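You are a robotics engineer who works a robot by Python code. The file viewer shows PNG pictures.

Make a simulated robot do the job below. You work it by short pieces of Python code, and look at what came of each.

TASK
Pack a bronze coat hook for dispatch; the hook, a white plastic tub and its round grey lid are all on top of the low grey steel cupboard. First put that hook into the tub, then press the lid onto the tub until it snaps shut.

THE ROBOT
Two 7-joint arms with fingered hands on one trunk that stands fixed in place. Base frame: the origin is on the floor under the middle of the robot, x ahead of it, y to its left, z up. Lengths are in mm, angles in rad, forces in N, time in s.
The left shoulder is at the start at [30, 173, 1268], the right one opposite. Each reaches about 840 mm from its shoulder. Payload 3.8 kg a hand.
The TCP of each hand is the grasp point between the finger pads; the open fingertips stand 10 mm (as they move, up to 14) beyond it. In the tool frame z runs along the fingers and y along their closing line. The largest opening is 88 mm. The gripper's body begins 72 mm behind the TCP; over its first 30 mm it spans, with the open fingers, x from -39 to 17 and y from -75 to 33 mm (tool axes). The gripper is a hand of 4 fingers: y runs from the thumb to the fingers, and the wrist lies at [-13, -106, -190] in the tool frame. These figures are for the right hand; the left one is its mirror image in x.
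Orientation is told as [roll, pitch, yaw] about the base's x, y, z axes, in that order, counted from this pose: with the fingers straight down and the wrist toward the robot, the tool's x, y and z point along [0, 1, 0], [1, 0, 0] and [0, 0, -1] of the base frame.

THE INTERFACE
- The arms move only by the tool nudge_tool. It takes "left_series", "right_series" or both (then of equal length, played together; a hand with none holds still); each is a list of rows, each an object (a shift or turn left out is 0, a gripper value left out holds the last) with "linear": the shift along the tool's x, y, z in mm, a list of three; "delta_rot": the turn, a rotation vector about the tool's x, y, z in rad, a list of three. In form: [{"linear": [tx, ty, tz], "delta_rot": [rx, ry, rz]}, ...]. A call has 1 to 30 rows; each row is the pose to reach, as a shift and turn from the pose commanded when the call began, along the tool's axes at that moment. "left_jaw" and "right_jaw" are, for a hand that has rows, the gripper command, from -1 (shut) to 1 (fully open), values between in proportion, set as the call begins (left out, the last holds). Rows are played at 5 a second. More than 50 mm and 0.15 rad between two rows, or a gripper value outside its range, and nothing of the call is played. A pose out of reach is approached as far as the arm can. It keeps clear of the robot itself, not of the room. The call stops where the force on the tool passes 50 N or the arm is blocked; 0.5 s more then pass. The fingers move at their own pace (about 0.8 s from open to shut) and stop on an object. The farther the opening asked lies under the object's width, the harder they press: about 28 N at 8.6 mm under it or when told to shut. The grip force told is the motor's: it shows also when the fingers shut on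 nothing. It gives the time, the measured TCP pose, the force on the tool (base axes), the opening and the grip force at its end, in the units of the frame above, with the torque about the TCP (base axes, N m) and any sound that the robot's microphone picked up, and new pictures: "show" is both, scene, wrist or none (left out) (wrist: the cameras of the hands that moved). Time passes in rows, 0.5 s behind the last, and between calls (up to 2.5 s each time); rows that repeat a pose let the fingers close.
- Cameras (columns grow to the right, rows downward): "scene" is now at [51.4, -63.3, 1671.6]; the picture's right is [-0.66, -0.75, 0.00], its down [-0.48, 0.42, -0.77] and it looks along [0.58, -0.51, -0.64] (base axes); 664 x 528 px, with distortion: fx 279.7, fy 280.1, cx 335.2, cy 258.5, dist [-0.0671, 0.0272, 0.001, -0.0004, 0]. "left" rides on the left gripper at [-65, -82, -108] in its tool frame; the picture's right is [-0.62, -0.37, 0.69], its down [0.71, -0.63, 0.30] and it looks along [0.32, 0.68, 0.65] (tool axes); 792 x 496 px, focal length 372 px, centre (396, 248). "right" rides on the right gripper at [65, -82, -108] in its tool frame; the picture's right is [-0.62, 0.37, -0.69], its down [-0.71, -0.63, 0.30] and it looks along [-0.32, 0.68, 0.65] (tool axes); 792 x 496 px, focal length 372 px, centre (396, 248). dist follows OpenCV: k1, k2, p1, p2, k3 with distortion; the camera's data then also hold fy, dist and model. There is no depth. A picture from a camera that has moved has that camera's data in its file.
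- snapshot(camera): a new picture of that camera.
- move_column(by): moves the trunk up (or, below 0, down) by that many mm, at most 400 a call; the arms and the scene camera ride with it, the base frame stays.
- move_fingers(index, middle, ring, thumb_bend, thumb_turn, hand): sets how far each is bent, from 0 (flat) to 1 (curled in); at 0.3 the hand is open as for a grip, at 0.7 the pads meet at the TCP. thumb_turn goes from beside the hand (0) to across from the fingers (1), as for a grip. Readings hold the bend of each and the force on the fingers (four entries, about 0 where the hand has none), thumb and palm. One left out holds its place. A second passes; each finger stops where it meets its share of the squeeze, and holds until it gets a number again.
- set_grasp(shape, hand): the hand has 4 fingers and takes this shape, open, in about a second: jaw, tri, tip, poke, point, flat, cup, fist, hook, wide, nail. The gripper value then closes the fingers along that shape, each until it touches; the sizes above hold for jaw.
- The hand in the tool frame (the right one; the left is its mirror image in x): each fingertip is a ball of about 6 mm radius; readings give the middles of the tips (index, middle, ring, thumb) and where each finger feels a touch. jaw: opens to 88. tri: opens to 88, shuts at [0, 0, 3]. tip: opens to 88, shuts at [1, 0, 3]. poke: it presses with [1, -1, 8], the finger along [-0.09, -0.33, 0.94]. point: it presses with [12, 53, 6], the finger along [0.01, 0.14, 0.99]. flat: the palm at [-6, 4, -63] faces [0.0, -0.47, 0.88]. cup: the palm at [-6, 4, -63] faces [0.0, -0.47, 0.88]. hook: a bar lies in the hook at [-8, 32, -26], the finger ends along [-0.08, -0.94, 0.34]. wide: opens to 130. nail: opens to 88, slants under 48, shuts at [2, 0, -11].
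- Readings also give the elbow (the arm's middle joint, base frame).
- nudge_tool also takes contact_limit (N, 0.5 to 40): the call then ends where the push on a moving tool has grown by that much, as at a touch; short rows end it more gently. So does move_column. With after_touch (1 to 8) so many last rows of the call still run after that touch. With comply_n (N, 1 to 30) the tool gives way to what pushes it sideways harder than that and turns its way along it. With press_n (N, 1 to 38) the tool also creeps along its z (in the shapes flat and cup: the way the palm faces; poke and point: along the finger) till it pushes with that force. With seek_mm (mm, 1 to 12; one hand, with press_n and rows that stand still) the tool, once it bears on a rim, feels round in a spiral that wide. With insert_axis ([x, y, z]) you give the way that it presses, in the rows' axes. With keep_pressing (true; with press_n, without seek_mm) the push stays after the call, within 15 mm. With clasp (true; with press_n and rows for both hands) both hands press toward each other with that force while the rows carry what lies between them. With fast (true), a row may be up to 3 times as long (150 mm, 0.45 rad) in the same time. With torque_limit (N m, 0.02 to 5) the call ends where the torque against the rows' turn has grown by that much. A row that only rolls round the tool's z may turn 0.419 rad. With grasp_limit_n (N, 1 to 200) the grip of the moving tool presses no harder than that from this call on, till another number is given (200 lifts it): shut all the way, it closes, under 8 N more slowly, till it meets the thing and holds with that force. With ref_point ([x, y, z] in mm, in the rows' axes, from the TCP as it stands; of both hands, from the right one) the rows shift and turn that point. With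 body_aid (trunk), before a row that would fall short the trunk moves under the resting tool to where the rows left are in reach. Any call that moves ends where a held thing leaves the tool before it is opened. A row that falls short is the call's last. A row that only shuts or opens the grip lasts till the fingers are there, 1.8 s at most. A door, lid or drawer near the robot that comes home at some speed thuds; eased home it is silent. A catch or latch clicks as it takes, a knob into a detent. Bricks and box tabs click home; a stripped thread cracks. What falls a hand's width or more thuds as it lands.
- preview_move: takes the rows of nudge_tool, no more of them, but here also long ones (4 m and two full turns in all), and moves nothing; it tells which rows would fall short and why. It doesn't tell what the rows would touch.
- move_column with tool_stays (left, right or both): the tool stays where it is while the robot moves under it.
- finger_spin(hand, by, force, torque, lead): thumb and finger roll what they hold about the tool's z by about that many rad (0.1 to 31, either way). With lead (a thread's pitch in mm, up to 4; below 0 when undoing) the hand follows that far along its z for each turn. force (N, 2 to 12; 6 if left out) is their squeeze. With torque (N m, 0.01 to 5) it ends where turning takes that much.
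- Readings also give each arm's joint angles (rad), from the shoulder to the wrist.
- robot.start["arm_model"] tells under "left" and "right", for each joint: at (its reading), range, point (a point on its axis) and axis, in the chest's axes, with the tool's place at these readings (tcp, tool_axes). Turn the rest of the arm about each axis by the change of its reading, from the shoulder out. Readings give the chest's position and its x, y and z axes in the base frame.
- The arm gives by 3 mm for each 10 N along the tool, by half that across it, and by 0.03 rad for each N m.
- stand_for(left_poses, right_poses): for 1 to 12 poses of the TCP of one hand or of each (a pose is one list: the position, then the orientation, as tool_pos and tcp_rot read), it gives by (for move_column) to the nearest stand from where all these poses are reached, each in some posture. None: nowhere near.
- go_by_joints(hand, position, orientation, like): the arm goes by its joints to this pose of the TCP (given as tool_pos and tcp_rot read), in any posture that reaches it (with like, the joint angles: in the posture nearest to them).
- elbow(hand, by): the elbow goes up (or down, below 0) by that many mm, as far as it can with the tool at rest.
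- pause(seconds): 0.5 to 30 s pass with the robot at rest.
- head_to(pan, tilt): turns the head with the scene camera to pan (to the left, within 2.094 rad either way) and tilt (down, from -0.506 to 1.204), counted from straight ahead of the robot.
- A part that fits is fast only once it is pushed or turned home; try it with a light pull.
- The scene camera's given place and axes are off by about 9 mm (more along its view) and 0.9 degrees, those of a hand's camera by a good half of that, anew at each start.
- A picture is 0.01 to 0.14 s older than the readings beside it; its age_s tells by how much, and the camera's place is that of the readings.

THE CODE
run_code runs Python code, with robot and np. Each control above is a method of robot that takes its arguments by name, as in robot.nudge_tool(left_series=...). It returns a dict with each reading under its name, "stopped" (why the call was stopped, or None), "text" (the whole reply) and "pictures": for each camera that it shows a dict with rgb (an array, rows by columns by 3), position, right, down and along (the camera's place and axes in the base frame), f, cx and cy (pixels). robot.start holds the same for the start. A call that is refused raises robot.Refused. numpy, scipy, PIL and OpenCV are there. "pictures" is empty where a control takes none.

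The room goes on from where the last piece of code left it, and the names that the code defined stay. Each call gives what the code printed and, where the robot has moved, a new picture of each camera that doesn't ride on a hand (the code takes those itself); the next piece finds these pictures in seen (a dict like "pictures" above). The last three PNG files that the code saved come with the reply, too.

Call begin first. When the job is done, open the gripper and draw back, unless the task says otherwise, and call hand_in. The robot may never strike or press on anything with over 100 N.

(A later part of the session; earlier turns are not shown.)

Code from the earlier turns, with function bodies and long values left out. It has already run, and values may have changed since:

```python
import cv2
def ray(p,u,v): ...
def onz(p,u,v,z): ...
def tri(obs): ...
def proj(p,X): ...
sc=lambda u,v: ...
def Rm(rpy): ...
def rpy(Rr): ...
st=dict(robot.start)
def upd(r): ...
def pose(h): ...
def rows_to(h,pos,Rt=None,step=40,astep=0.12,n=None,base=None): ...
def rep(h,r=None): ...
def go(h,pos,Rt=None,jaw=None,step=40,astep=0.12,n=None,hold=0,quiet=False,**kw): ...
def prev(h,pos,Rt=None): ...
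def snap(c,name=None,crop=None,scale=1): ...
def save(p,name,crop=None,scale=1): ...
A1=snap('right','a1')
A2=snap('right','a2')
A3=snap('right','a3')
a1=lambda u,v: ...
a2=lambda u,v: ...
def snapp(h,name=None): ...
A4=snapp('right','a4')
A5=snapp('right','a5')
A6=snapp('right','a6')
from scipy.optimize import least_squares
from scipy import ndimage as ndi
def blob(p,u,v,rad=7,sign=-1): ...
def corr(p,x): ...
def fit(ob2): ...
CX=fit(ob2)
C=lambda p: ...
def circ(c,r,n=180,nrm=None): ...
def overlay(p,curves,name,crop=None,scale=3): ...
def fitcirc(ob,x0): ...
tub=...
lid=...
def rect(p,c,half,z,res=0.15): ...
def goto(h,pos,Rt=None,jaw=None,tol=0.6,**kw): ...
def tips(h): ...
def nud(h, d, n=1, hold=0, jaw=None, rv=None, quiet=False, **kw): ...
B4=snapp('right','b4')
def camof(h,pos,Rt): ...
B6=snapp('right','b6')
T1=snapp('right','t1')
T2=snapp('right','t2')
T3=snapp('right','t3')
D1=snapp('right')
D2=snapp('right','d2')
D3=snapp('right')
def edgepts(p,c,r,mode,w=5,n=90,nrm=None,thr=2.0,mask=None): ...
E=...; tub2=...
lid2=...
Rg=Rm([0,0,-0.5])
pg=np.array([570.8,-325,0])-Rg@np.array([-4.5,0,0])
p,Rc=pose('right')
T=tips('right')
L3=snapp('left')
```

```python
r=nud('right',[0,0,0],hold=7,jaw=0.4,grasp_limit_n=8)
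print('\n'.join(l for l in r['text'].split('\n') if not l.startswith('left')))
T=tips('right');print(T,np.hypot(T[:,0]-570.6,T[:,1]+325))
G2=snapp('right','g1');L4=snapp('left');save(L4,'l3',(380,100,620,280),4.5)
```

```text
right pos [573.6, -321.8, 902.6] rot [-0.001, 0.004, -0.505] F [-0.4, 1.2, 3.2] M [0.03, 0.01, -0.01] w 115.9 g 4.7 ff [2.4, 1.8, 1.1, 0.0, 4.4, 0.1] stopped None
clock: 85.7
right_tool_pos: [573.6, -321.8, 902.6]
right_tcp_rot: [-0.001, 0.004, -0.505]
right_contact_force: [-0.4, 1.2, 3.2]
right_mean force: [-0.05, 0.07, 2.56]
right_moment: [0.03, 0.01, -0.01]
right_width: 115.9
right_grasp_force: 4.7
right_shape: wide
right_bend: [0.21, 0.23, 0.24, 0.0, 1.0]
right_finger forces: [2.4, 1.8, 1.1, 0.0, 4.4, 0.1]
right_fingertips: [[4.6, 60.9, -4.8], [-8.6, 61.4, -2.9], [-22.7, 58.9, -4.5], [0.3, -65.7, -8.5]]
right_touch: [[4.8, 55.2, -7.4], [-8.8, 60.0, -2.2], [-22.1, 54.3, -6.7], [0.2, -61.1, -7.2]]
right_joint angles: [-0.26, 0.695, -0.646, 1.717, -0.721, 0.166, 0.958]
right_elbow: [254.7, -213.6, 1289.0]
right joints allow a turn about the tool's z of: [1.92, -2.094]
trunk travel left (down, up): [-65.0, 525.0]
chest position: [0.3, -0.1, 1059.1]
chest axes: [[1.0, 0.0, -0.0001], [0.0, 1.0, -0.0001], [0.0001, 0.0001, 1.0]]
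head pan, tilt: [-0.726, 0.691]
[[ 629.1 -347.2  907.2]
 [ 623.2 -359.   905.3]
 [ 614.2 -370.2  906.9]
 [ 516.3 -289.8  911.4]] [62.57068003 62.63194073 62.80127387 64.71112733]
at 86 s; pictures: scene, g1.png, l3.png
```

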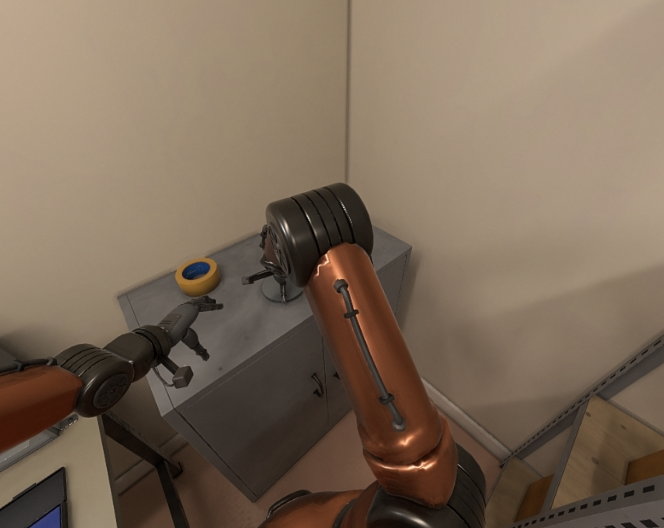

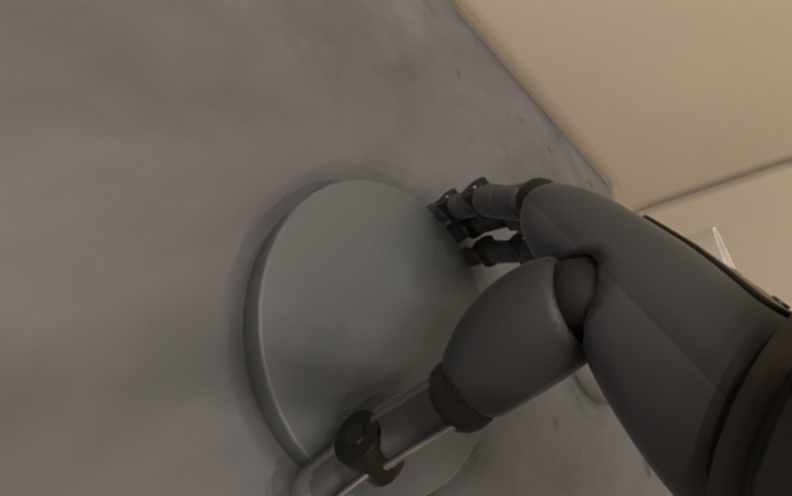

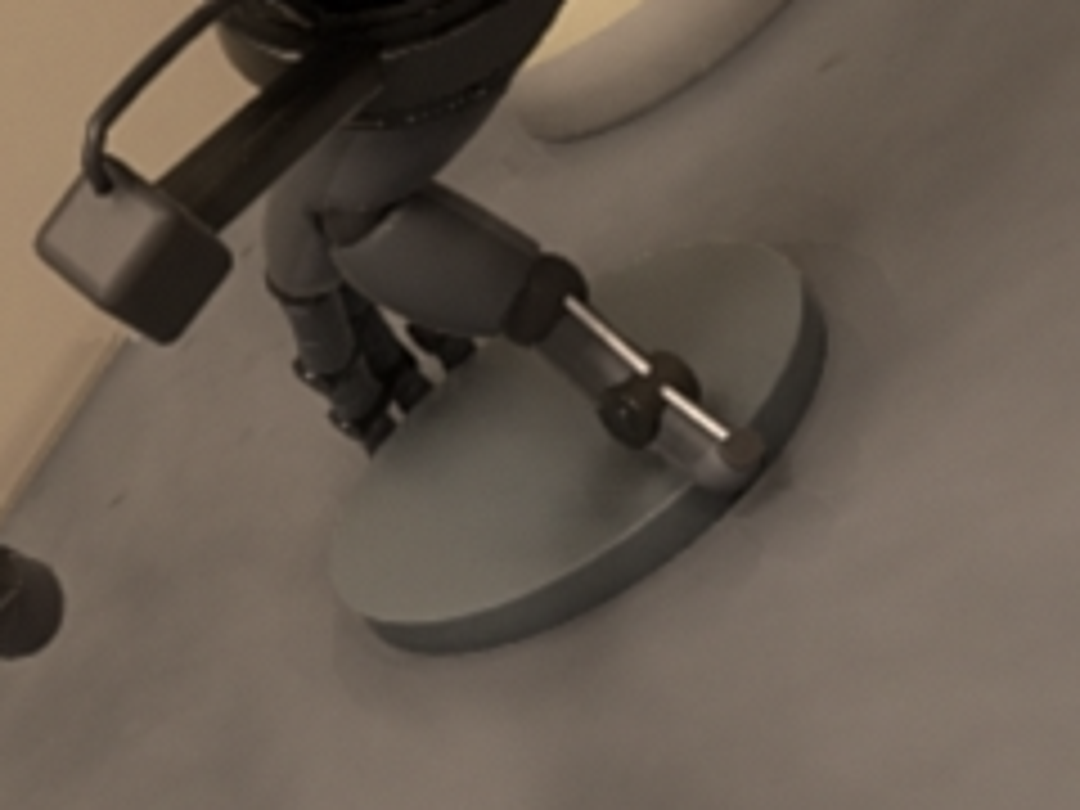

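```python
def rr(r): print('\n'.join(l for l in r['text'].split('\n') if l.startswith(('right_touch','right_fingertips','right_mean','sound','stopped')) or 'sound' in l))
r=nud('right',[0,0,0],hold=5);rr(r)
r=nud('right',[0,0,15],n=8,hold=3);rr(r)
G3=snapp('right','g1');L4=snapp('left');save(L4,'l3',(380,100,620,280),4.5)
```

```text
right pos [571.7, -321.4, 904.4] rot [0.002, 0.012, -0.505] F [0.3, -0.2, 5.1] M [0.18, 0.24, 0.02] w 111.6 g 8.5 ff [5.8, 4.1, 4.2, 0.0, 14.9, 0.1] stopped None
right_mean force: [-0.32, -0.08, 3.52]
right_fingertips: [[5.1, 63.6, -5.5], [-8.8, 61.8, -2.7], [-24.9, 58.7, -3.7], [1.2, -62.5, -7.3]]
right_touch: [[5.0, 57.9, -7.7], [-9.0, 59.0, -4.5], [-22.3, 55.0, -6.3], [1.3, -59.2, -5.6]]
right pos [572.6, -321.9, 916.2] rot [-0.001, 0.008, -0.503] F [0.0, -0.5, -0.5] M [0.0, 0.0, 0.0] w 89.4 g 0.0 ff [0.0, 0.0, 0.0, 0.1, 0.7, 0.0] stopped None
right_mean force: [0.16, -0.25, 1.43]
right_fingertips: [[4.7, 44.7, 3.8], [-8.8, 45.9, 3.3], [-22.6, 56.2, -2.9], [-0.4, -50.6, 0.5]]
right_touch: [-, -, -, [0.0, -51.6, 6.4]]
at 90 s; pictures: scene, g1.png, l3.png
```

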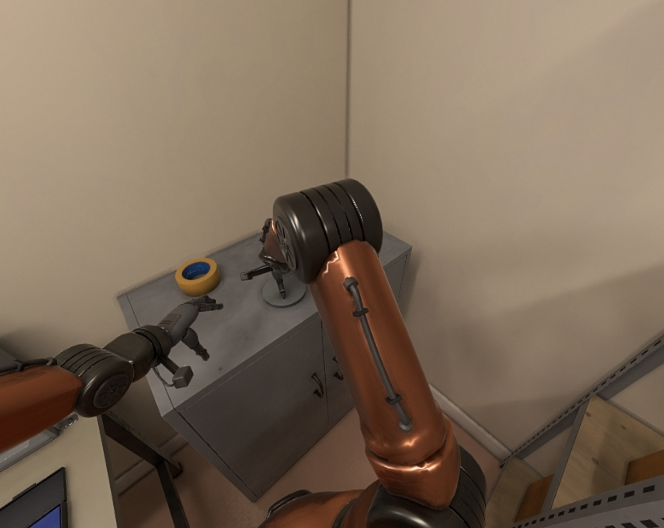

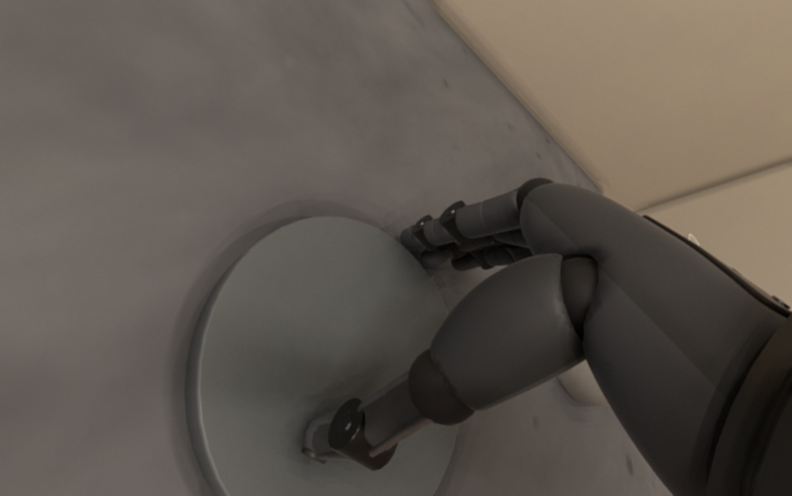

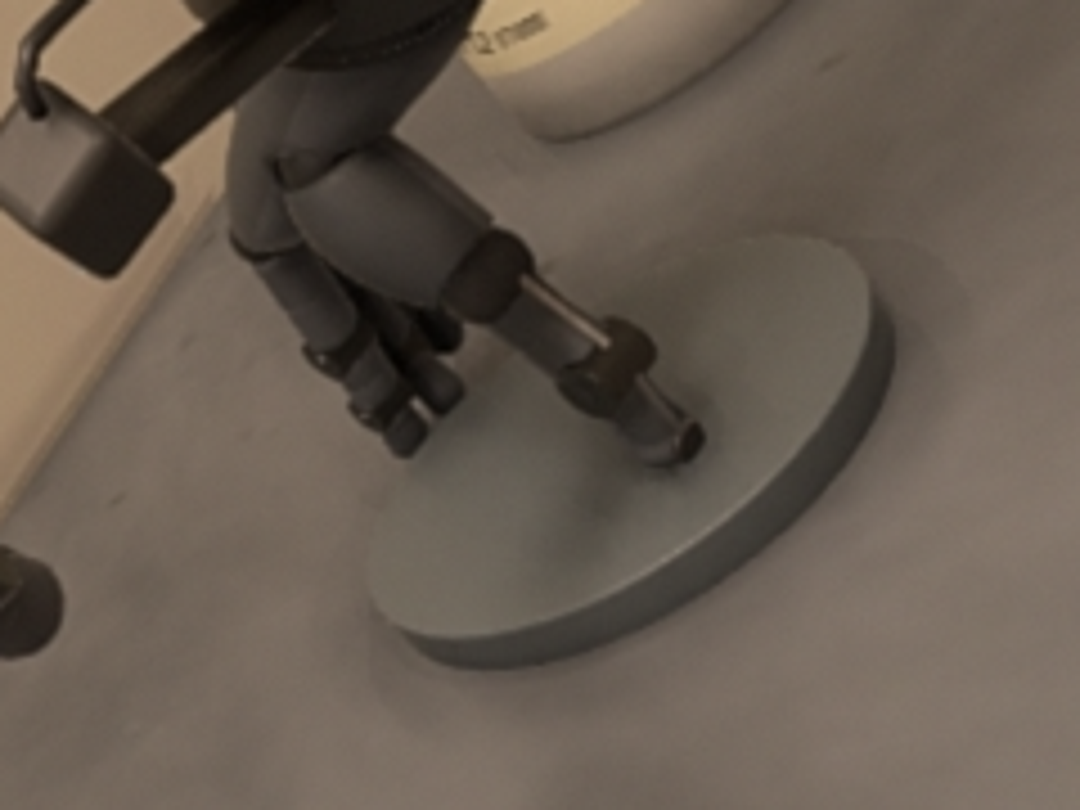

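```python
nud('right',[0,0,25],n=3)
nud('right',[0,0,45],n=2,jaw=1,hold=4)
D4=snapp('right','d4')
def totool(p,u,v,x):
    pp,Rc=p['tcp'];o,d=ray(C(p),u,v);o=Rc.T@(o-pp);d=Rc.T@d
    return (o+d*(x-o[0])/d[0]).round(1)
save(G2,'g2c',(270,330,500,496),4.5)
print('G2 IP',totool(G2,355,433,8),'MCP',totool(G2,455,397,0),'base',totool(G2,577,290,5))
print('G3 IP',totool(G3,347,426,8),'MCP',totool(G3,440,385,0))
lid3=np.array([556.,-317,911,59])
def fitxy(ob,x0):
    def res(x):
        return [np.hypot(*(onz(p,u,v,x0[2])[:2]-x[:2]))-x[2] for p,pts in ob for u,v in pts]
    s=least_squares(res,[x0[0],x0[1],x0[3]],loss='soft_l1',f_scale=0.5);o=np.array([s.x[0],s.x[1],x0[2],s.x[2]]);print(o.round(1),'rms',np.sqrt(np.mean(np.square(s.fun))).round(2),len(s.fun));return o
for p in (D1,D2,D3,A1,A6):
    fitxy([(C(p),edgepts(C(p),lid2[:3],lid2[3],'edge',3))],[570,-325,910,59])
lid3[2]=910
for w in (10,5,3): lid3=fitxy([(C(D4),edgepts(C(D4),lid3[:3],lid3[3],'edge',w,mask=lambda q:q[0]<330 or q[1]<380))],lid3)
overlay(C(D4),[circ(lid3[:3],lid3[3]),circ([lid3[0],lid3[1],901],lid3[3])],'o2',(100,216,400,496),3.5)
```

```text
right pos [572.0, -321.1, 916.1] rot [-0.001, 0.008, -0.503] F [0.4, 0.3, 2.0] M [0.04, 0.06, 0.02] w 90.2 g 0.0 ff [0.0, 0.1, 0.0, 0.0, 1.3, 0.0] stopped stopped in row 1 (right hand): the held thing left the tool; the commanded pose is now the measured one
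right pos [572.9, -321.4, 960.7] rot [-0.001, 0.007, -0.504] F [0.2, -0.8, 0.2] M [-0.01, 0.02, 0.01] w 129.9 g 0.1 ff [0.1, 0.1, 0.1, 0.1, 0.0, 0.0] stopped None
G2 IP [  8.  -53.7 -27.2] MCP [  0.  -39.5 -49.1] base [  5.  -16.8 -80.9]
G3 IP [  8.  -50.9 -21.1] MCP [  0.  -34.7 -41.3]
[ 571.9 -323.4  910.    59.9] rms 0.12 78
[ 571.9 -326.8  910.    59.8] rms 0.1 90
[ 571.1 -328.4  910.    60.1] rms 0.12 90
[ 573.  -324.8  910.    59.7] rms 0.12 90
[ 572.9 -323.7  910.    60. ] rms 0.21 90
[ 551.7 -316.6  910.    60.5] rms 0.14 50
[ 551.8 -316.7  910.    60.4] rms 0.13 55
[ 551.8 -316.7  910.    60.4] rms 0.14 55
at 92 s; pictures: scene, d4.png, g2c.png, o2.png
```

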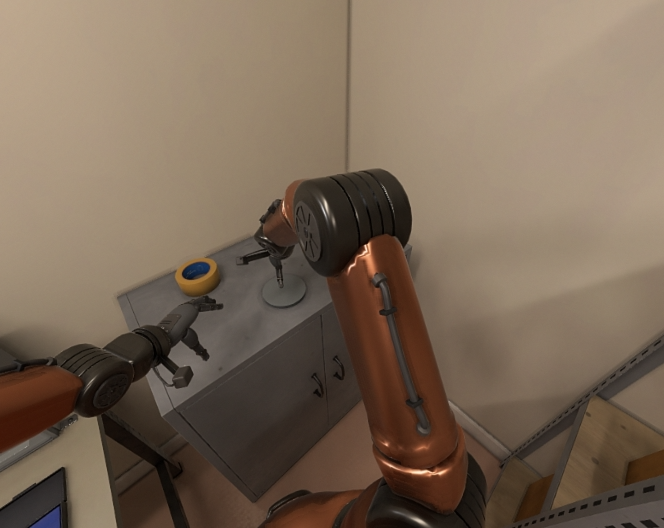

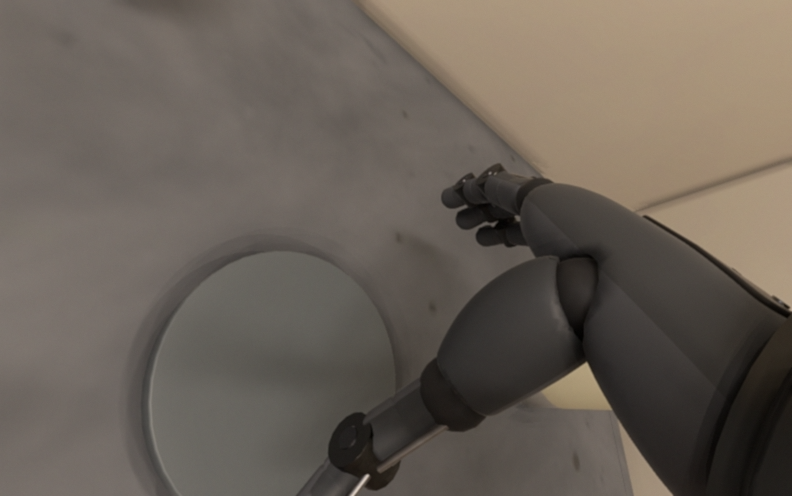

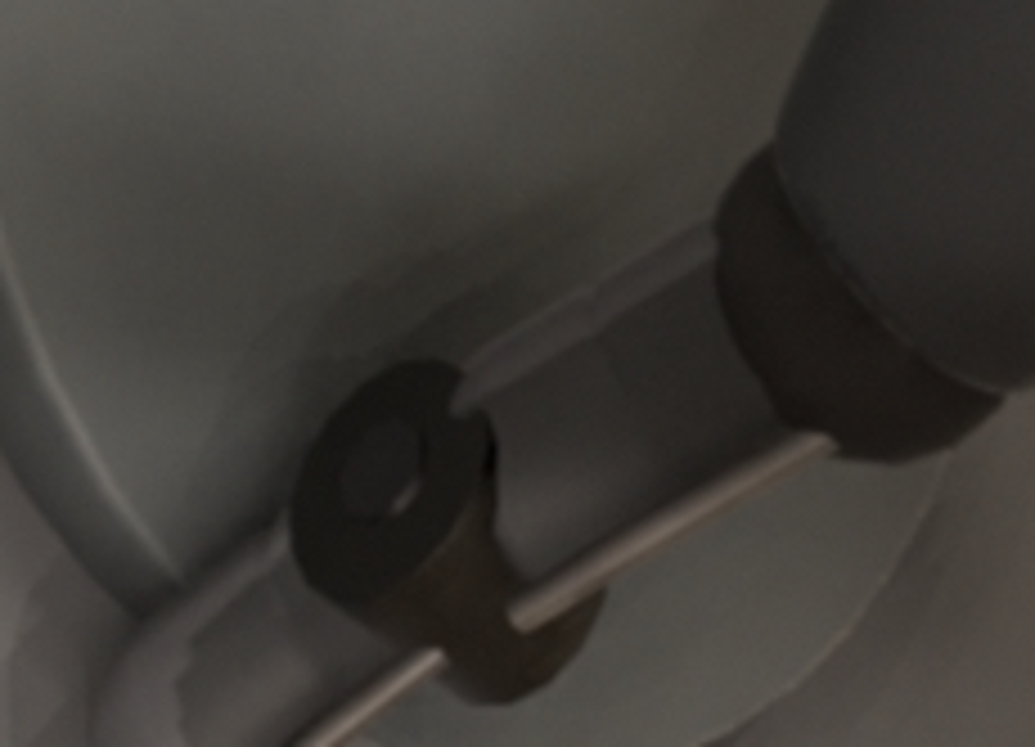

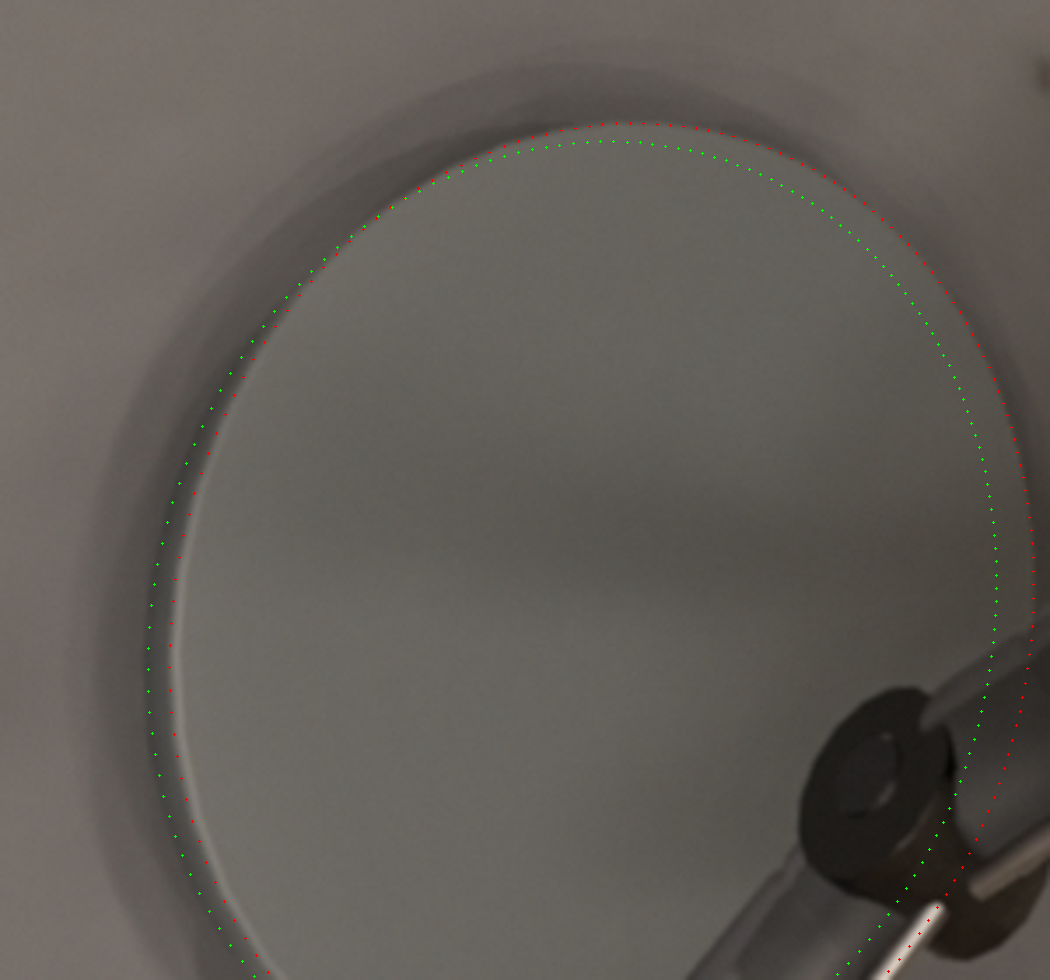

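```python
nud('right',[0,0,40],n=2)
ims=[]
for tb,fb in [(0.0,0.2),(0.1,0.15),(0.15,0.12),(0.2,0.08),(0.3,0.03)]:
    r=upd(robot.move_fingers(index=fb,middle=fb,ring=fb,thumb_bend=tb,thumb_turn=1.0,hand='right'))
    print(tb,fb,st['right_bend'],st['right_fingertips'],st['right_width'])
    p=snapp('right');q=snapp('left')
    ims.append((p,q))
save(np.vstack([np.hstack([p['rgb'][130:496,270:620] for p,q in ims[:3]]),np.hstack([p['rgb'][130:496,270:620] for p,q in ims[3:]+ims[:1]])]),'f',scale=1.3)
save(np.hstack([q['rgb'][0:200,330:530] for p,q in ims]),'f2',scale=1.6)
```

```text
right pos [573.0, -323.0, 1000.5] rot [-0.001, 0.007, -0.504] F [-1.1, -0.6, -0.1] M [-0.01, 0.05, -0.02] w 129.9 g 0.0 ff [0.1, 0.0, 0.0, 0.0, 0.1, 0.0] stopped None
0.0 0.2 [0.18, 0.18, 0.15, 0.05, 0.98] [[6.8, 65.0, -7.3], [-9.0, 66.8, -4.3], [-24.8, 66.7, -9.4], [1.9, -65.3, -6.6]] 115.3
0.1 0.15 [0.14, 0.19, 0.15, 0.05, 1.0] [[8.0, 66.8, -7.3], [-8.7, 65.6, -0.6], [-24.7, 66.8, -7.6], [0.7, -62.7, -4.6]] 115.5
0.15 0.12 [0.13, 0.13, 0.13, 0.15, 1.0] [[8.2, 68.6, -8.9], [-8.9, 74.2, -5.7], [-25.2, 70.1, -9.5], [5.8, -60.5, -3.8]] 115.4
0.2 0.08 [0.08, 0.08, 0.08, 0.28, 0.97] [[8.2, 74.1, -13.6], [-10.3, 80.2, -8.0], [-25.9, 74.5, -12.6], [0.7, -57.0, -1.2]] 117.0
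0.3 0.03 [0.02, 0.05, 0.03, 0.32, 1.0] [[9.0, 78.8, -18.7], [-9.8, 83.6, -12.4], [-26.6, 78.6, -17.0], [0.6, -49.7, 1.3]] 115.8
at 98 s; pictures: scene, f.png, f2.png
```

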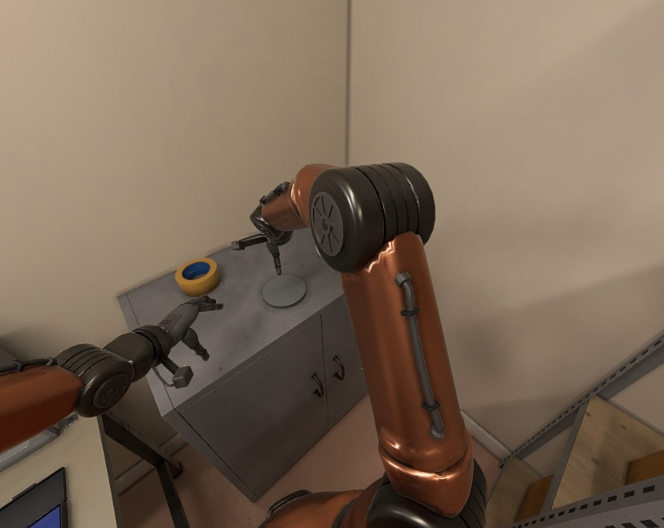

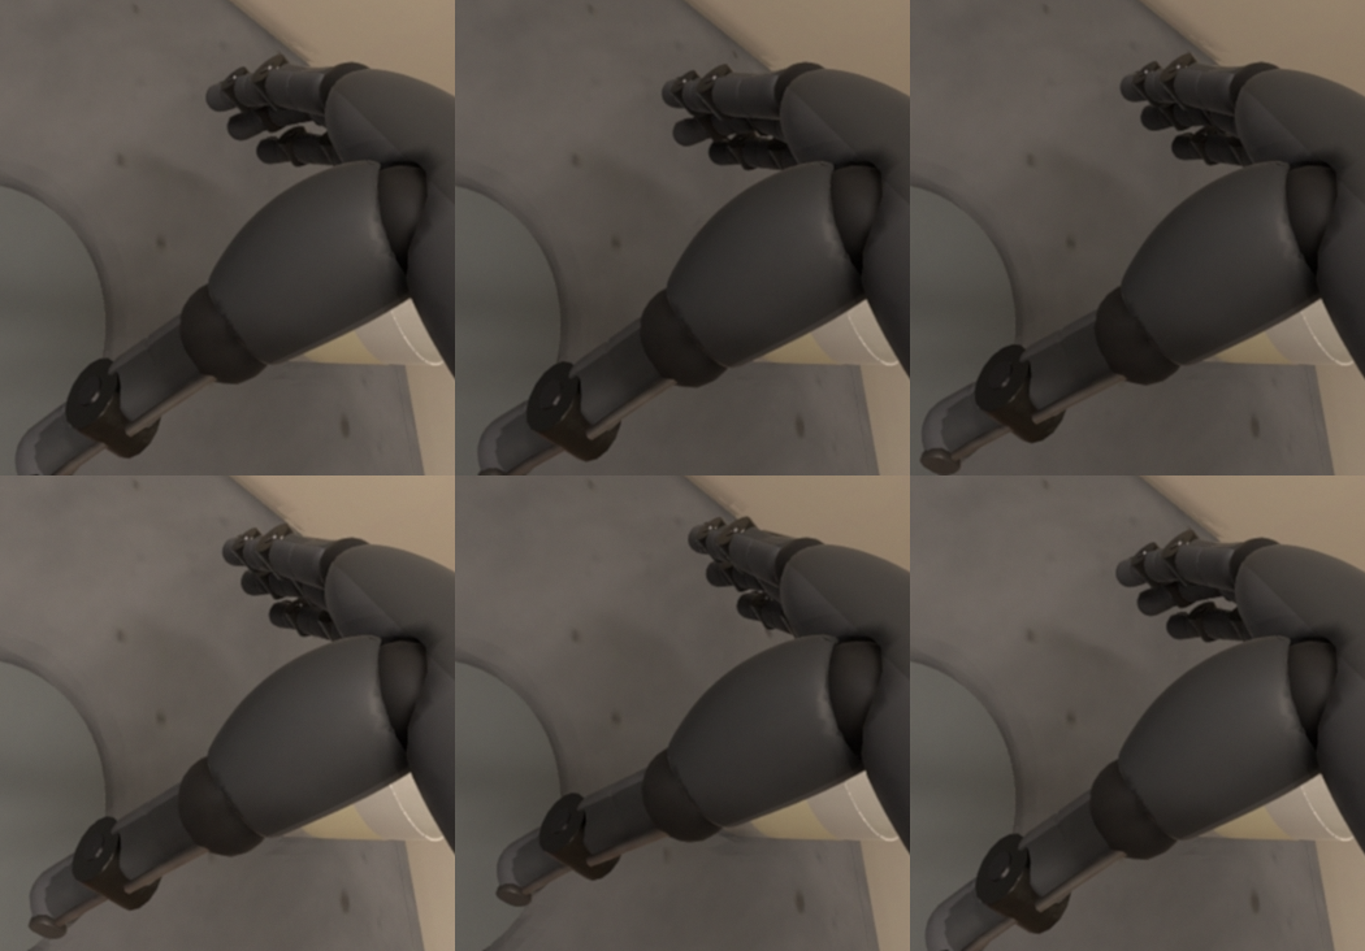

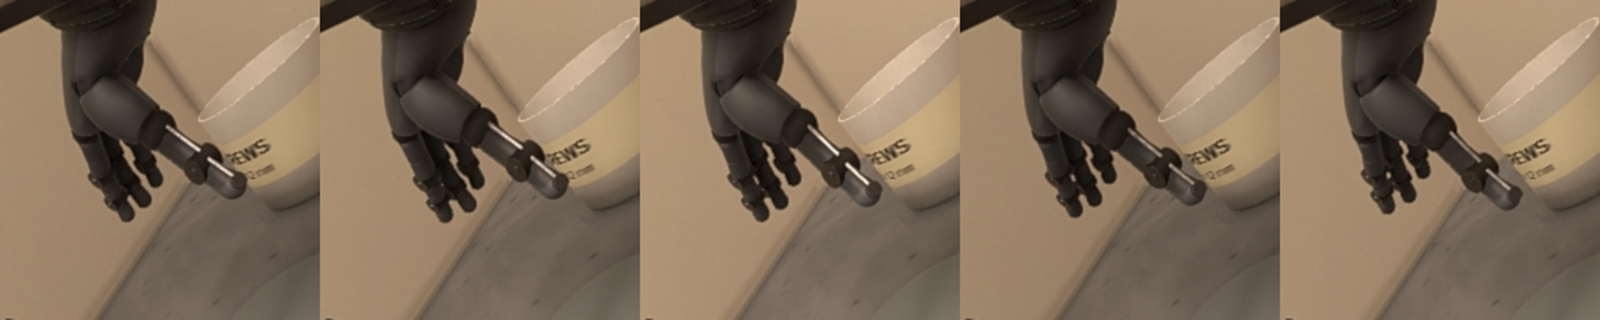

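```python
prev('right',[520,-300,1000],Rm([0,0,0.55]))
go('right',[520,-300,1000],Rm([0,0,0.55]),hold=2)
def sideview(q,half=100,res=0.4,x=3):
    pp,Rc=pose('right');n=int(2*half/res);m=int(110/res);ii,jj=np.mgrid[0:m,0:n]
    X=np.stack([np.full(ii.shape,x),half-jj*res,-90+ii*res],-1).reshape(-1,3)@Rc.T+pp
    uv=proj(q,X).reshape(m,n,2).astype(np.float32)
    im=cv2.remap(q['rgb'],uv[...,0],uv[...,1],cv2.INTER_CUBIC)
    im=np.clip(im.astype(float)*1.6,0,255).astype(np.uint8)
    for t in (0,3):
        _,y,z=st['right_fingertips'][t];cv2.circle(im,(int((half-y)/res),int((z+90)/res)),int(6/res),(0,255,0),1)
    return im
vs=[]
for tb,fb in [(0.3,0.03),(0.2,0.08),(0.1,0.15)]:
    r=upd(robot.move_fingers(index=fb,middle=fb,ring=fb,thumb_bend=tb,thumb_turn=1.0,hand='right'))
    print(tb,fb,st['right_bend'],st['right_fingertips'],st['right_width'])
    vs.append(sideview(snapp('left')))
upd(robot.set_grasp(shape='wide',hand='right'))
for j in (1,0.9,0.8):
    nud('right',[0,0,0],hold=4,jaw=j,quiet=True);print(j,st['right_bend'],st['right_fingertips'],st['right_width'])
    vs.append(sideview(snapp('left')))
save(np.hstack([np.vstack(vs[:3]),np.vstack(vs[3:])]),'f',scale=1.3)
```

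```text
every row is in reach
right fingertips at the last pose, as now bent (base frame): [[582.0, -249.0, 1019.0], [597.0, -263.0, 1013.0], [601.0, -280.0, 1018.0], [477.0, -324.0, 1000.0]]
right pos [519.9, -298.5, 1001.1] rot [-0.002, -0.008, 0.55] F [0.3, 0.7, -0.8] M [-0.01, 0.01, 0.0] w 114.9 g 0.0 ff [0.0, 0.0, 0.1, 0.0, 0.1, 0.0] stopped None
0.3 0.03 [0.04, 0.05, 0.03, 0.31, 1.0] [[8.9, 78.3, -16.8], [-9.8, 83.6, -12.4], [-26.6, 78.6, -17.0], [0.2, -51.1, 0.3]] 114.9
0.2 0.08 [0.09, 0.08, 0.08, 0.29, 0.98] [[9.0, 73.3, -12.3], [-8.6, 79.3, -8.1], [-24.9, 75.3, -12.7], [1.5, -57.6, -0.8]] 115.7
0.1 0.15 [0.18, 0.15, 0.15, 0.08, 0.98] [[7.3, 64.9, -5.9], [-9.3, 70.9, -3.0], [-25.1, 67.1, -7.2], [2.3, -62.2, -4.7]] 113.1
1 [0.13, 0.15, 0.12, 0.0, 1.0] [[4.8, 70.4, -12.0], [-9.5, 70.5, -10.5], [-22.9, 72.1, -13.7], [-0.5, -70.7, -13.2]] 129.9
0.9 [0.16, 0.18, 0.15, 0.0, 1.0] [[5.3, 67.2, -9.7], [-9.2, 68.2, -8.0], [-22.6, 67.8, -12.1], [0.2, -67.9, -9.9]] 124.2
0.8 [0.19, 0.2, 0.18, 0.0, 1.0] [[4.5, 63.9, -7.0], [-8.9, 64.9, -6.4], [-22.4, 64.4, -9.0], [-0.1, -64.8, -7.3]] 117.7
at 110 s; pictures: scene, f.png
```

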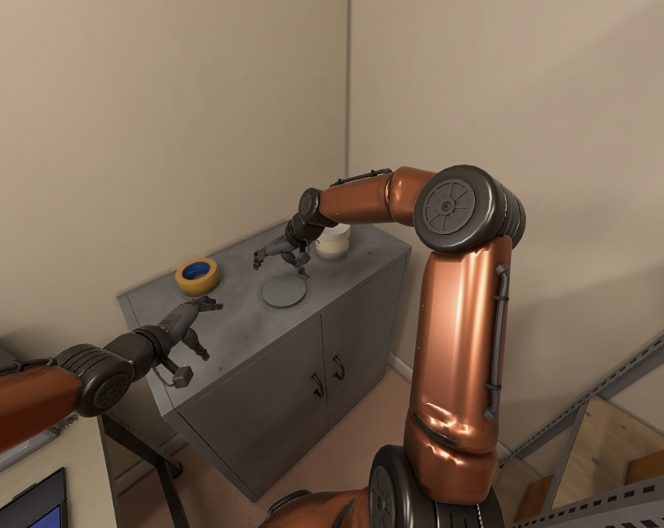

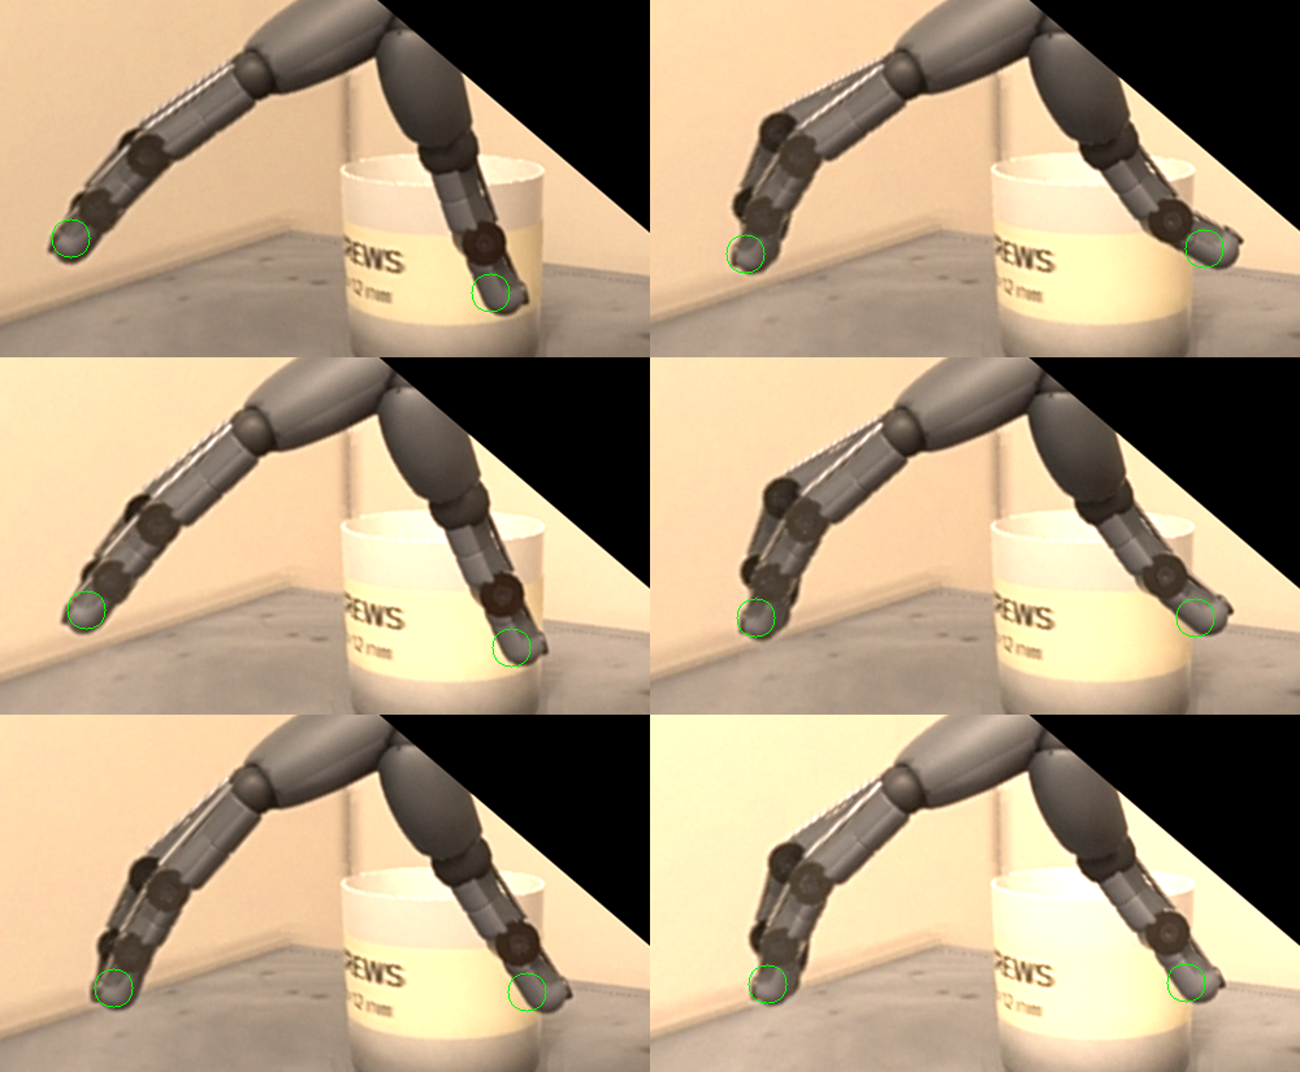

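```python
vs=[]
nud('right',[0,0,0],hold=4,jaw=1,quiet=True,grasp_limit_n=5);print(st['right_bend'],st['right_fingertips'],st['right_width'])
for tb in (0.0,0.12,0.2,0.3):
    r=upd(robot.move_fingers(thumb_bend=tb,hand='right'))
    print(tb,st['right_bend'],st['right_fingertips'],st['right_width'],st['right_shape'])
    vs.append(sideview(snapp('left')))
save(np.hstack([np.vstack(vs[:2]),np.vstack(vs[2:])]),'f',scale=1.3)
```

```text
[0.13, 0.15, 0.12, 0.0, 1.0] [[4.8, 69.8, -11.9], [-9.4, 70.7, -11.0], [-22.7, 71.4, -14.5], [0.1, -70.8, -12.7]] 129.4
0.0 [0.13, 0.15, 0.12, 0.0, 1.0] [[4.8, 69.8, -11.9], [-9.4, 70.7, -11.0], [-22.7, 71.4, -14.5], [-7.3, -65.9, -7.0]] 121.4 fingers
0.12 [0.13, 0.15, 0.12, 0.28, 1.0] [[4.8, 69.8, -11.9], [-9.4, 70.7, -11.0], [-22.7, 71.4, -14.5], [-11.6, -55.5, -3.1]] 112.8 fingers
0.2 [0.13, 0.15, 0.12, 0.25, 1.0] [[4.8, 69.8, -11.9], [-9.4, 70.7, -11.0], [-22.7, 71.4, -14.5], [-11.1, -54.7, -1.8]] 111.5 fingers
0.3 [0.13, 0.15, 0.12, 0.31, 1.0] [[4.8, 69.8, -11.9], [-9.4, 70.7, -11.0], [-22.7, 71.4, -14.5], [-8.9, -48.5, 1.0]] 105.4 fingers
at 116 s; pictures: scene, f.png
```

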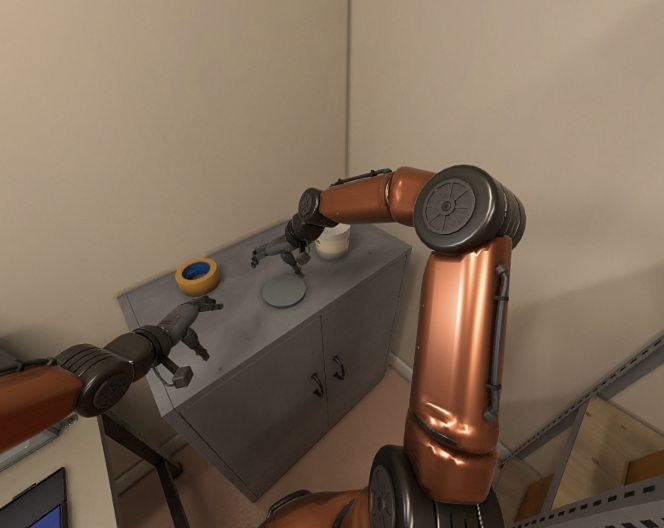

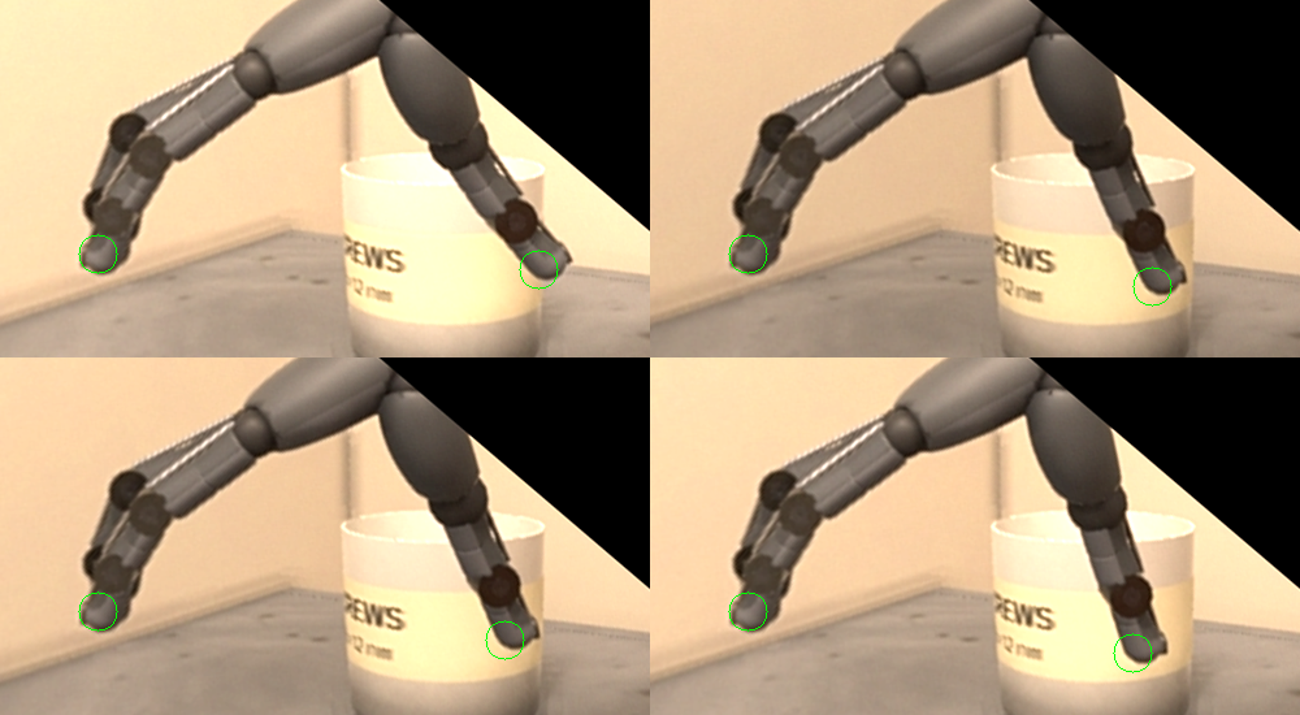

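```python
SP={'s1':[775.5,-387.5,901],'s2':[653.9,-383.4,901],'s3':[611.2,-418.3,901],'s4':[538,-462.4,901],'s5':[838.6,-576.1,901],'s6':[811.8,-654.6,901],'s7':[762.9,-618.8,901],'s8':[740.1,-618.2,901],'s9':[796.8,-542,901],'s10':[509.1,-615.9,901]}
views={'A1':A1,'A2':A2,'A3':A3,'A4':A4,'A5':A5,'A6':A6,'B4':B4,'B6':B6,'T1':T1,'T2':T2,'T3':T3,'D1':D1,'D2':D2,'D3':D3,'D4':D4}
def findspots(p,CXx=None):
    out={}
    g=ndi.gaussian_filter(p['rgb'].astype(float).mean(2),1.2);bg=ndi.gaussian_filter(p['rgb'].astype(float).mean(2),7)
    sd=np.sqrt(ndi.uniform_filter((g-bg)**2,25))
    for k,X in SP.items():
        u,v=proj(C(p),X)[0]
        if not(14<u<778 and 14<v<482):continue
        w=(g-bg)[int(v)-5:int(v)+7,int(u)-5:int(u)+7];i,j=np.unravel_index(w.argmin(),w.shape)
        if w.min()>-3 or sd[int(v),int(u)]>4.5 or not 65<bg[int(v),int(u)]<135: continue
        u2,v2=blob(p,int(u)-5+j,int(v)-5+i,9 if k in('s2','s3','s4','s10') else 6)
        if np.hypot(u2-u,v2-v)<6: out[k]=(u2,v2)
    return out
SO={n:findspots(p) for n,p in views.items()}
for n in SO: print(n,{k:tuple((np.array(v)-proj(C(views[n]),SP[k])[0]).round(1).tolist()) for k,v in SO[n].items()})
CO={n:[] for n in views}
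for n in ('T1','T2','T3','B6'): CO[n].append((0,edgepts(C(views[n]),tub2[:3],tub2[3],'ridge',4,n=40)))
for n in ('A5','B4'): CO[n].append((1,edgepts(C(views[n]),tub[:3],55,'ridge',5,n=40,mask=lambda q:q[0]<350)))
for n in ('D1','D2','D3','A1','A6'): CO[n].append((2,edgepts(C(views[n]),lid2[:3],lid2[3],'edge',3,n=40)))
def onzv(p,pts,z):
    pts=np.array(pts);d=np.array(p['along'])+np.outer((pts[:,0]-p['cx'])/p['f'],p['right'])+np.outer((pts[:,1]-p['cy'])/p['f'],p['down'])
    return p['position']+d*((z-p['position'][2])/d[:,2])[:,None]
ks=list(SP);vn=list(views)
def unpack(x): return x[:6],x[6:26].reshape(10,2),x[26:32].reshape(3,2),x[32:35],x[35:].reshape(-1,6)
def res(x):
    cx,sp,cc,(tz,tr,lr),pv=unpack(x)
    out=[cx[:3]/4,cx[3:]/0.008,(pv[:,:3]/0.6).ravel(),(pv[:,3:]/0.002).ravel()]
    for i,n in enumerate(vn):
        q=corr(views[n],cx+pv[i])
        for k,uv in SO[n].items(): out.append((proj(q,[*sp[ks.index(k)],901])[0]-uv)/0.5)
        for j,pts in CO[n]:
            Q=onzv(q,pts,910 if j==2 else tz);out.append((np.hypot(*(Q[:,:2]-cc[j]).T)-(lr if j==2 else tr))/0.4)
    return np.concatenate(out)
x0=np.concatenate([CX,np.array([SP[k][:2] for k in ks]).ravel(),tub2[:2],tub[:2],lid2[:2],[1002,55,60],np.zeros(6*len(vn))])
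s=least_squares(res,x0,loss='soft_l1',x_scale='jac')
cx,sp,cc,oth,pv=unpack(s.x);sdv=np.sqrt(np.diag(np.linalg.inv(s.jac.T@s.jac)))
print('cam',cx.round(4),sdv[:6].round(4));print(cc.round(1),sdv[26:32].round(2),oth.round(1),np.sqrt(np.mean(s.fun**2)));print(pv.round(3))
```

```text
A1 {'s1': (-0.2, -0.3), 's2': (0.2, -0.5), 's3': (0.1, -0.4)}
A2 {'s1': (-1.0, 0.8), 's2': (-0.8, 0.9)}
A3 {'s8': (-0.0, 0.8)}
A4 {'s1': (0.1, -0.4), 's2': (0.1, -0.4), 's3': (0.2, 0.1), 's4': (-0.0, 0.1), 's5': (-0.0, 0.2), 's6': (-0.2, 0.1), 's7': (-0.3, 0.1), 's8': (-0.2, 0.1), 's9': (-0.1, 0.1)}
A5 {'s1': (0.4, -0.8), 's4': (-0.1, -0.1), 's5': (0.2, -0.3), 's6': (0.2, -0.0), 's7': (0.3, 0.0), 's9': (0.1, -0.1)}
A6 {'s1': (0.1, 0.0), 's2': (0.5, 0.1), 's3': (0.3, 0.3), 's4': (0.2, 0.6)}
B4 {'s1': (2.1, -2.8), 's5': (1.2, -1.6), 's6': (0.9, -1.4), 's7': (1.1, -1.4), 's9': (1.2, -1.6)}
B6 {'s1': (2.9, 0.1), 's5': (1.4, -0.0), 's6': (1.0, -0.1), 's7': (1.3, 0.2), 's9': (1.3, 0.2)}
T1 {'s1': (-0.4, -2.9), 's4': (-0.2, -2.6), 's5': (0.1, -1.8), 's6': (0.0, -1.5), 's7': (0.1, -1.6), 's9': (-0.1, -1.8)}
T2 {'s3': (-0.1, 0.1), 's4': (-0.4, -0.4), 's5': (-0.3, 0.2), 's6': (-0.6, -0.2), 's7': (-0.5, -0.1), 's9': (-0.4, 0.1)}
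T3 {'s1': (-1.0, -2.2), 's2': (-0.6, -2.8), 's3': (-1.2, -2.7), 's4': (-0.6, -3.3), 's6': (-1.0, -1.6)}
D1 {'s1': (-0.8, -1.4), 's2': (-0.6, -1.1), 's3': (-0.8, -0.7)}
D2 {'s1': (1.2, 0.7), 's2': (1.6, 0.4), 's3': (1.6, 0.6), 's4': (1.4, 0.4), 's9': (0.6, 0.5)}
D3 {'s1': (2.9, 0.1), 's2': (3.0, -0.3), 's3': (2.7, 0.1), 's4': (2.3, -0.7), 's6': (1.4, -0.2), 's7': (1.5, 0.0), 's8': (1.5, -0.1), 's9': (1.8, 0.1)}
D4 {'s1': (1.6, 1.2), 's2': (3.2, 2.6), 's3': (2.1, 2.4)}
Traceback (most recent call last):
  File "code34", line 38, in <module>
    cx,sp,cc,oth,pv=unpack(s.x);sdv=np.sqrt(np.diag(np.linalg.inv(s.jac.T@s.jac)))
                                                    ~~~~~~~~~~~~~^^^^^^^^^^^^^^^
numpy.linalg.LinAlgError: Singular matrix
at 116 s; pictures: none, as the robot has not moved
```

```python
cx,sp,cc,oth,pv=unpack(s.x);sdv=np.sqrt(np.diag(np.linalg.pinv(s.jac.T@s.jac)))
np.set_printoptions(suppress=True,linewidth=160)
print('cam',cx.round(4),sdv[:6].round(4));print(cc.round(1),sdv[26:32].round(2),oth.round(1),np.sqrt(np.mean(s.fun**2)));print(sp.round(1))
for n,v in zip(vn,pv):print(n,v[:3].round(1),(v[3:]*1000).round(1))
```

```text
cam [-1.6139  2.9448 -1.2771  0.0027  0.0002 -0.0026] [0.5656 0.8444 0.8231 0.0022 0.0014 0.0018]
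[[ 602.2 -535.4]
 [ 605.  -536. ]
 [ 569.9 -325.5]] [0.71 0.61 0.74 0.64 0.81 0.66] [1000.2   54.8   59.3] 0.4413794861568698
[[ 772.4 -386.8]
 [ 651.8 -383.4]
 [ 609.2 -418.2]
 [ 536.9 -462.3]
 [ 835.7 -573.6]
 [ 809.7 -651.7]
 [ 760.9 -616.4]
 [ 738.3 -615.9]
 [ 794.  -539.9]
 [ 589.   173.5]]
A1 [ 0.1  0.5 -0.5] [-0.5  0.8 -0.8]
A2 [ 0.5 -0.1  0. ] [0.5 1.8 0.1]
A3 [ 0.1  0.  -0. ] [-0.1  0.3 -0.1]
A4 [0.5 0.1 0.3] [ 0.3  1.6 -0.6]
A5 [-0.2 -0.7  0.4] [ 1.2 -1.5  0.1]
A6 [-0.4 -0.2  0.2] [ 2.5  0.  -1.8]
B4 [-0.4  0.6 -0.2] [-0.6 -2.4 -0.6]
B6 [-0.5 -0.7 -0.5] [ 0.  -2.8 -0.4]
T1 [-0.3  0.3  0.3] [-0.6 -1.  -0. ]
T2 [ 1.2 -0.1 -0.1] [-0.1  0.2 -0.2]
T3 [ 0.5  0.2 -0.5] [-0.1  0.3  1.1]
D1 [0.3 0.3 0.8] [-1.6  1.6 -0.5]
D2 [-0.2 -0.1 -0.6] [0.  0.1 1.2]
D3 [-0.8  0.2  0.2] [-0.9 -0.4  2.8]
D4 [-0.  -0.6  0.1] [0.8 0.2 0.4]
at 116 s; pictures: none, as the robot has not moved
```

```python
CX=cx.copy();SP={k:[*sp[i],901] for i,k in enumerate(ks) if k!='s10'}
upd(robot.set_grasp(shape='wide',hand='right'))
Rg=Rm([0,0.045,-0.5])
lid3=fitxy([(C(D4),edgepts(C(D4),[551,-316,910],59.5,'edge',6,mask=lambda q:q[0]<330 or q[1]<380))],lid3)
pg=np.array([lid3[0],lid3[1],0])-Rg@np.array([-9.5,1.5,0]);pg[2]=930
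go('right',[pg[0],pg[1],985],Rg,hold=1,jaw=1)
go('right',pg,Rg,step=15,hold=3)
G4=snapp('right')
l4=fitxy([(C(G4),edgepts(C(G4),lid3[:3],59.5,'edge',5,mask=lambda q:(q[0]<430 and q[1]<350) or q[0]<285))],lid3)
T=tips('right');print(pg,T,st['right_fingertips'])
p,Rc=pose('right');print('lid in tool',Rc.T@(l4[:3]-p))
overlay(C(G4),[circ(l4[:3],l4[3])]+[circ(t,0.3,4) for t in T],'o2',(180,140,540,496),3)
```

```text
[ 550.2 -315.4  910.    59.7] rms 0.14 55
right pos [553.4, -305.5, 985.2] rot [-0.003, 0.049, -0.5] F [-0.8, -0.5, 0.4] M [0.0, 0.03, -0.03] w 130.0 g 0.0 ff [0.1, 0.1, 0.0, 0.0, 0.1, 0.0] stopped None
right pos [553.6, -306.3, 930.4] rot [-0.004, 0.049, -0.497] F [0.0, -0.6, -0.3] M [-0.01, -0.02, 0.0] w 130.0 g 0.1 ff [0.0, 0.1, 0.1, 0.1, 0.0, 0.1] stopped None
[ 551.5 -315.1  910.    59.4] rms 0.24 42
[ 553.47605223 -306.39328581  930.        ] [[ 617.7 -335.6  938.8]
 [ 611.7 -348.5  938. ]
 [ 605.9 -361.3  941.4]
 [ 491.9 -272.   947.4]] [[4.8, 69.8, -11.9], [-9.4, 70.7, -11.0], [-23.5, 71.6, -14.4], [0.7, -71.3, -13.5]]
lid in tool [-8.62463168  3.37030364 20.29389833]
at 121 s; pictures: scene, o2.png
```

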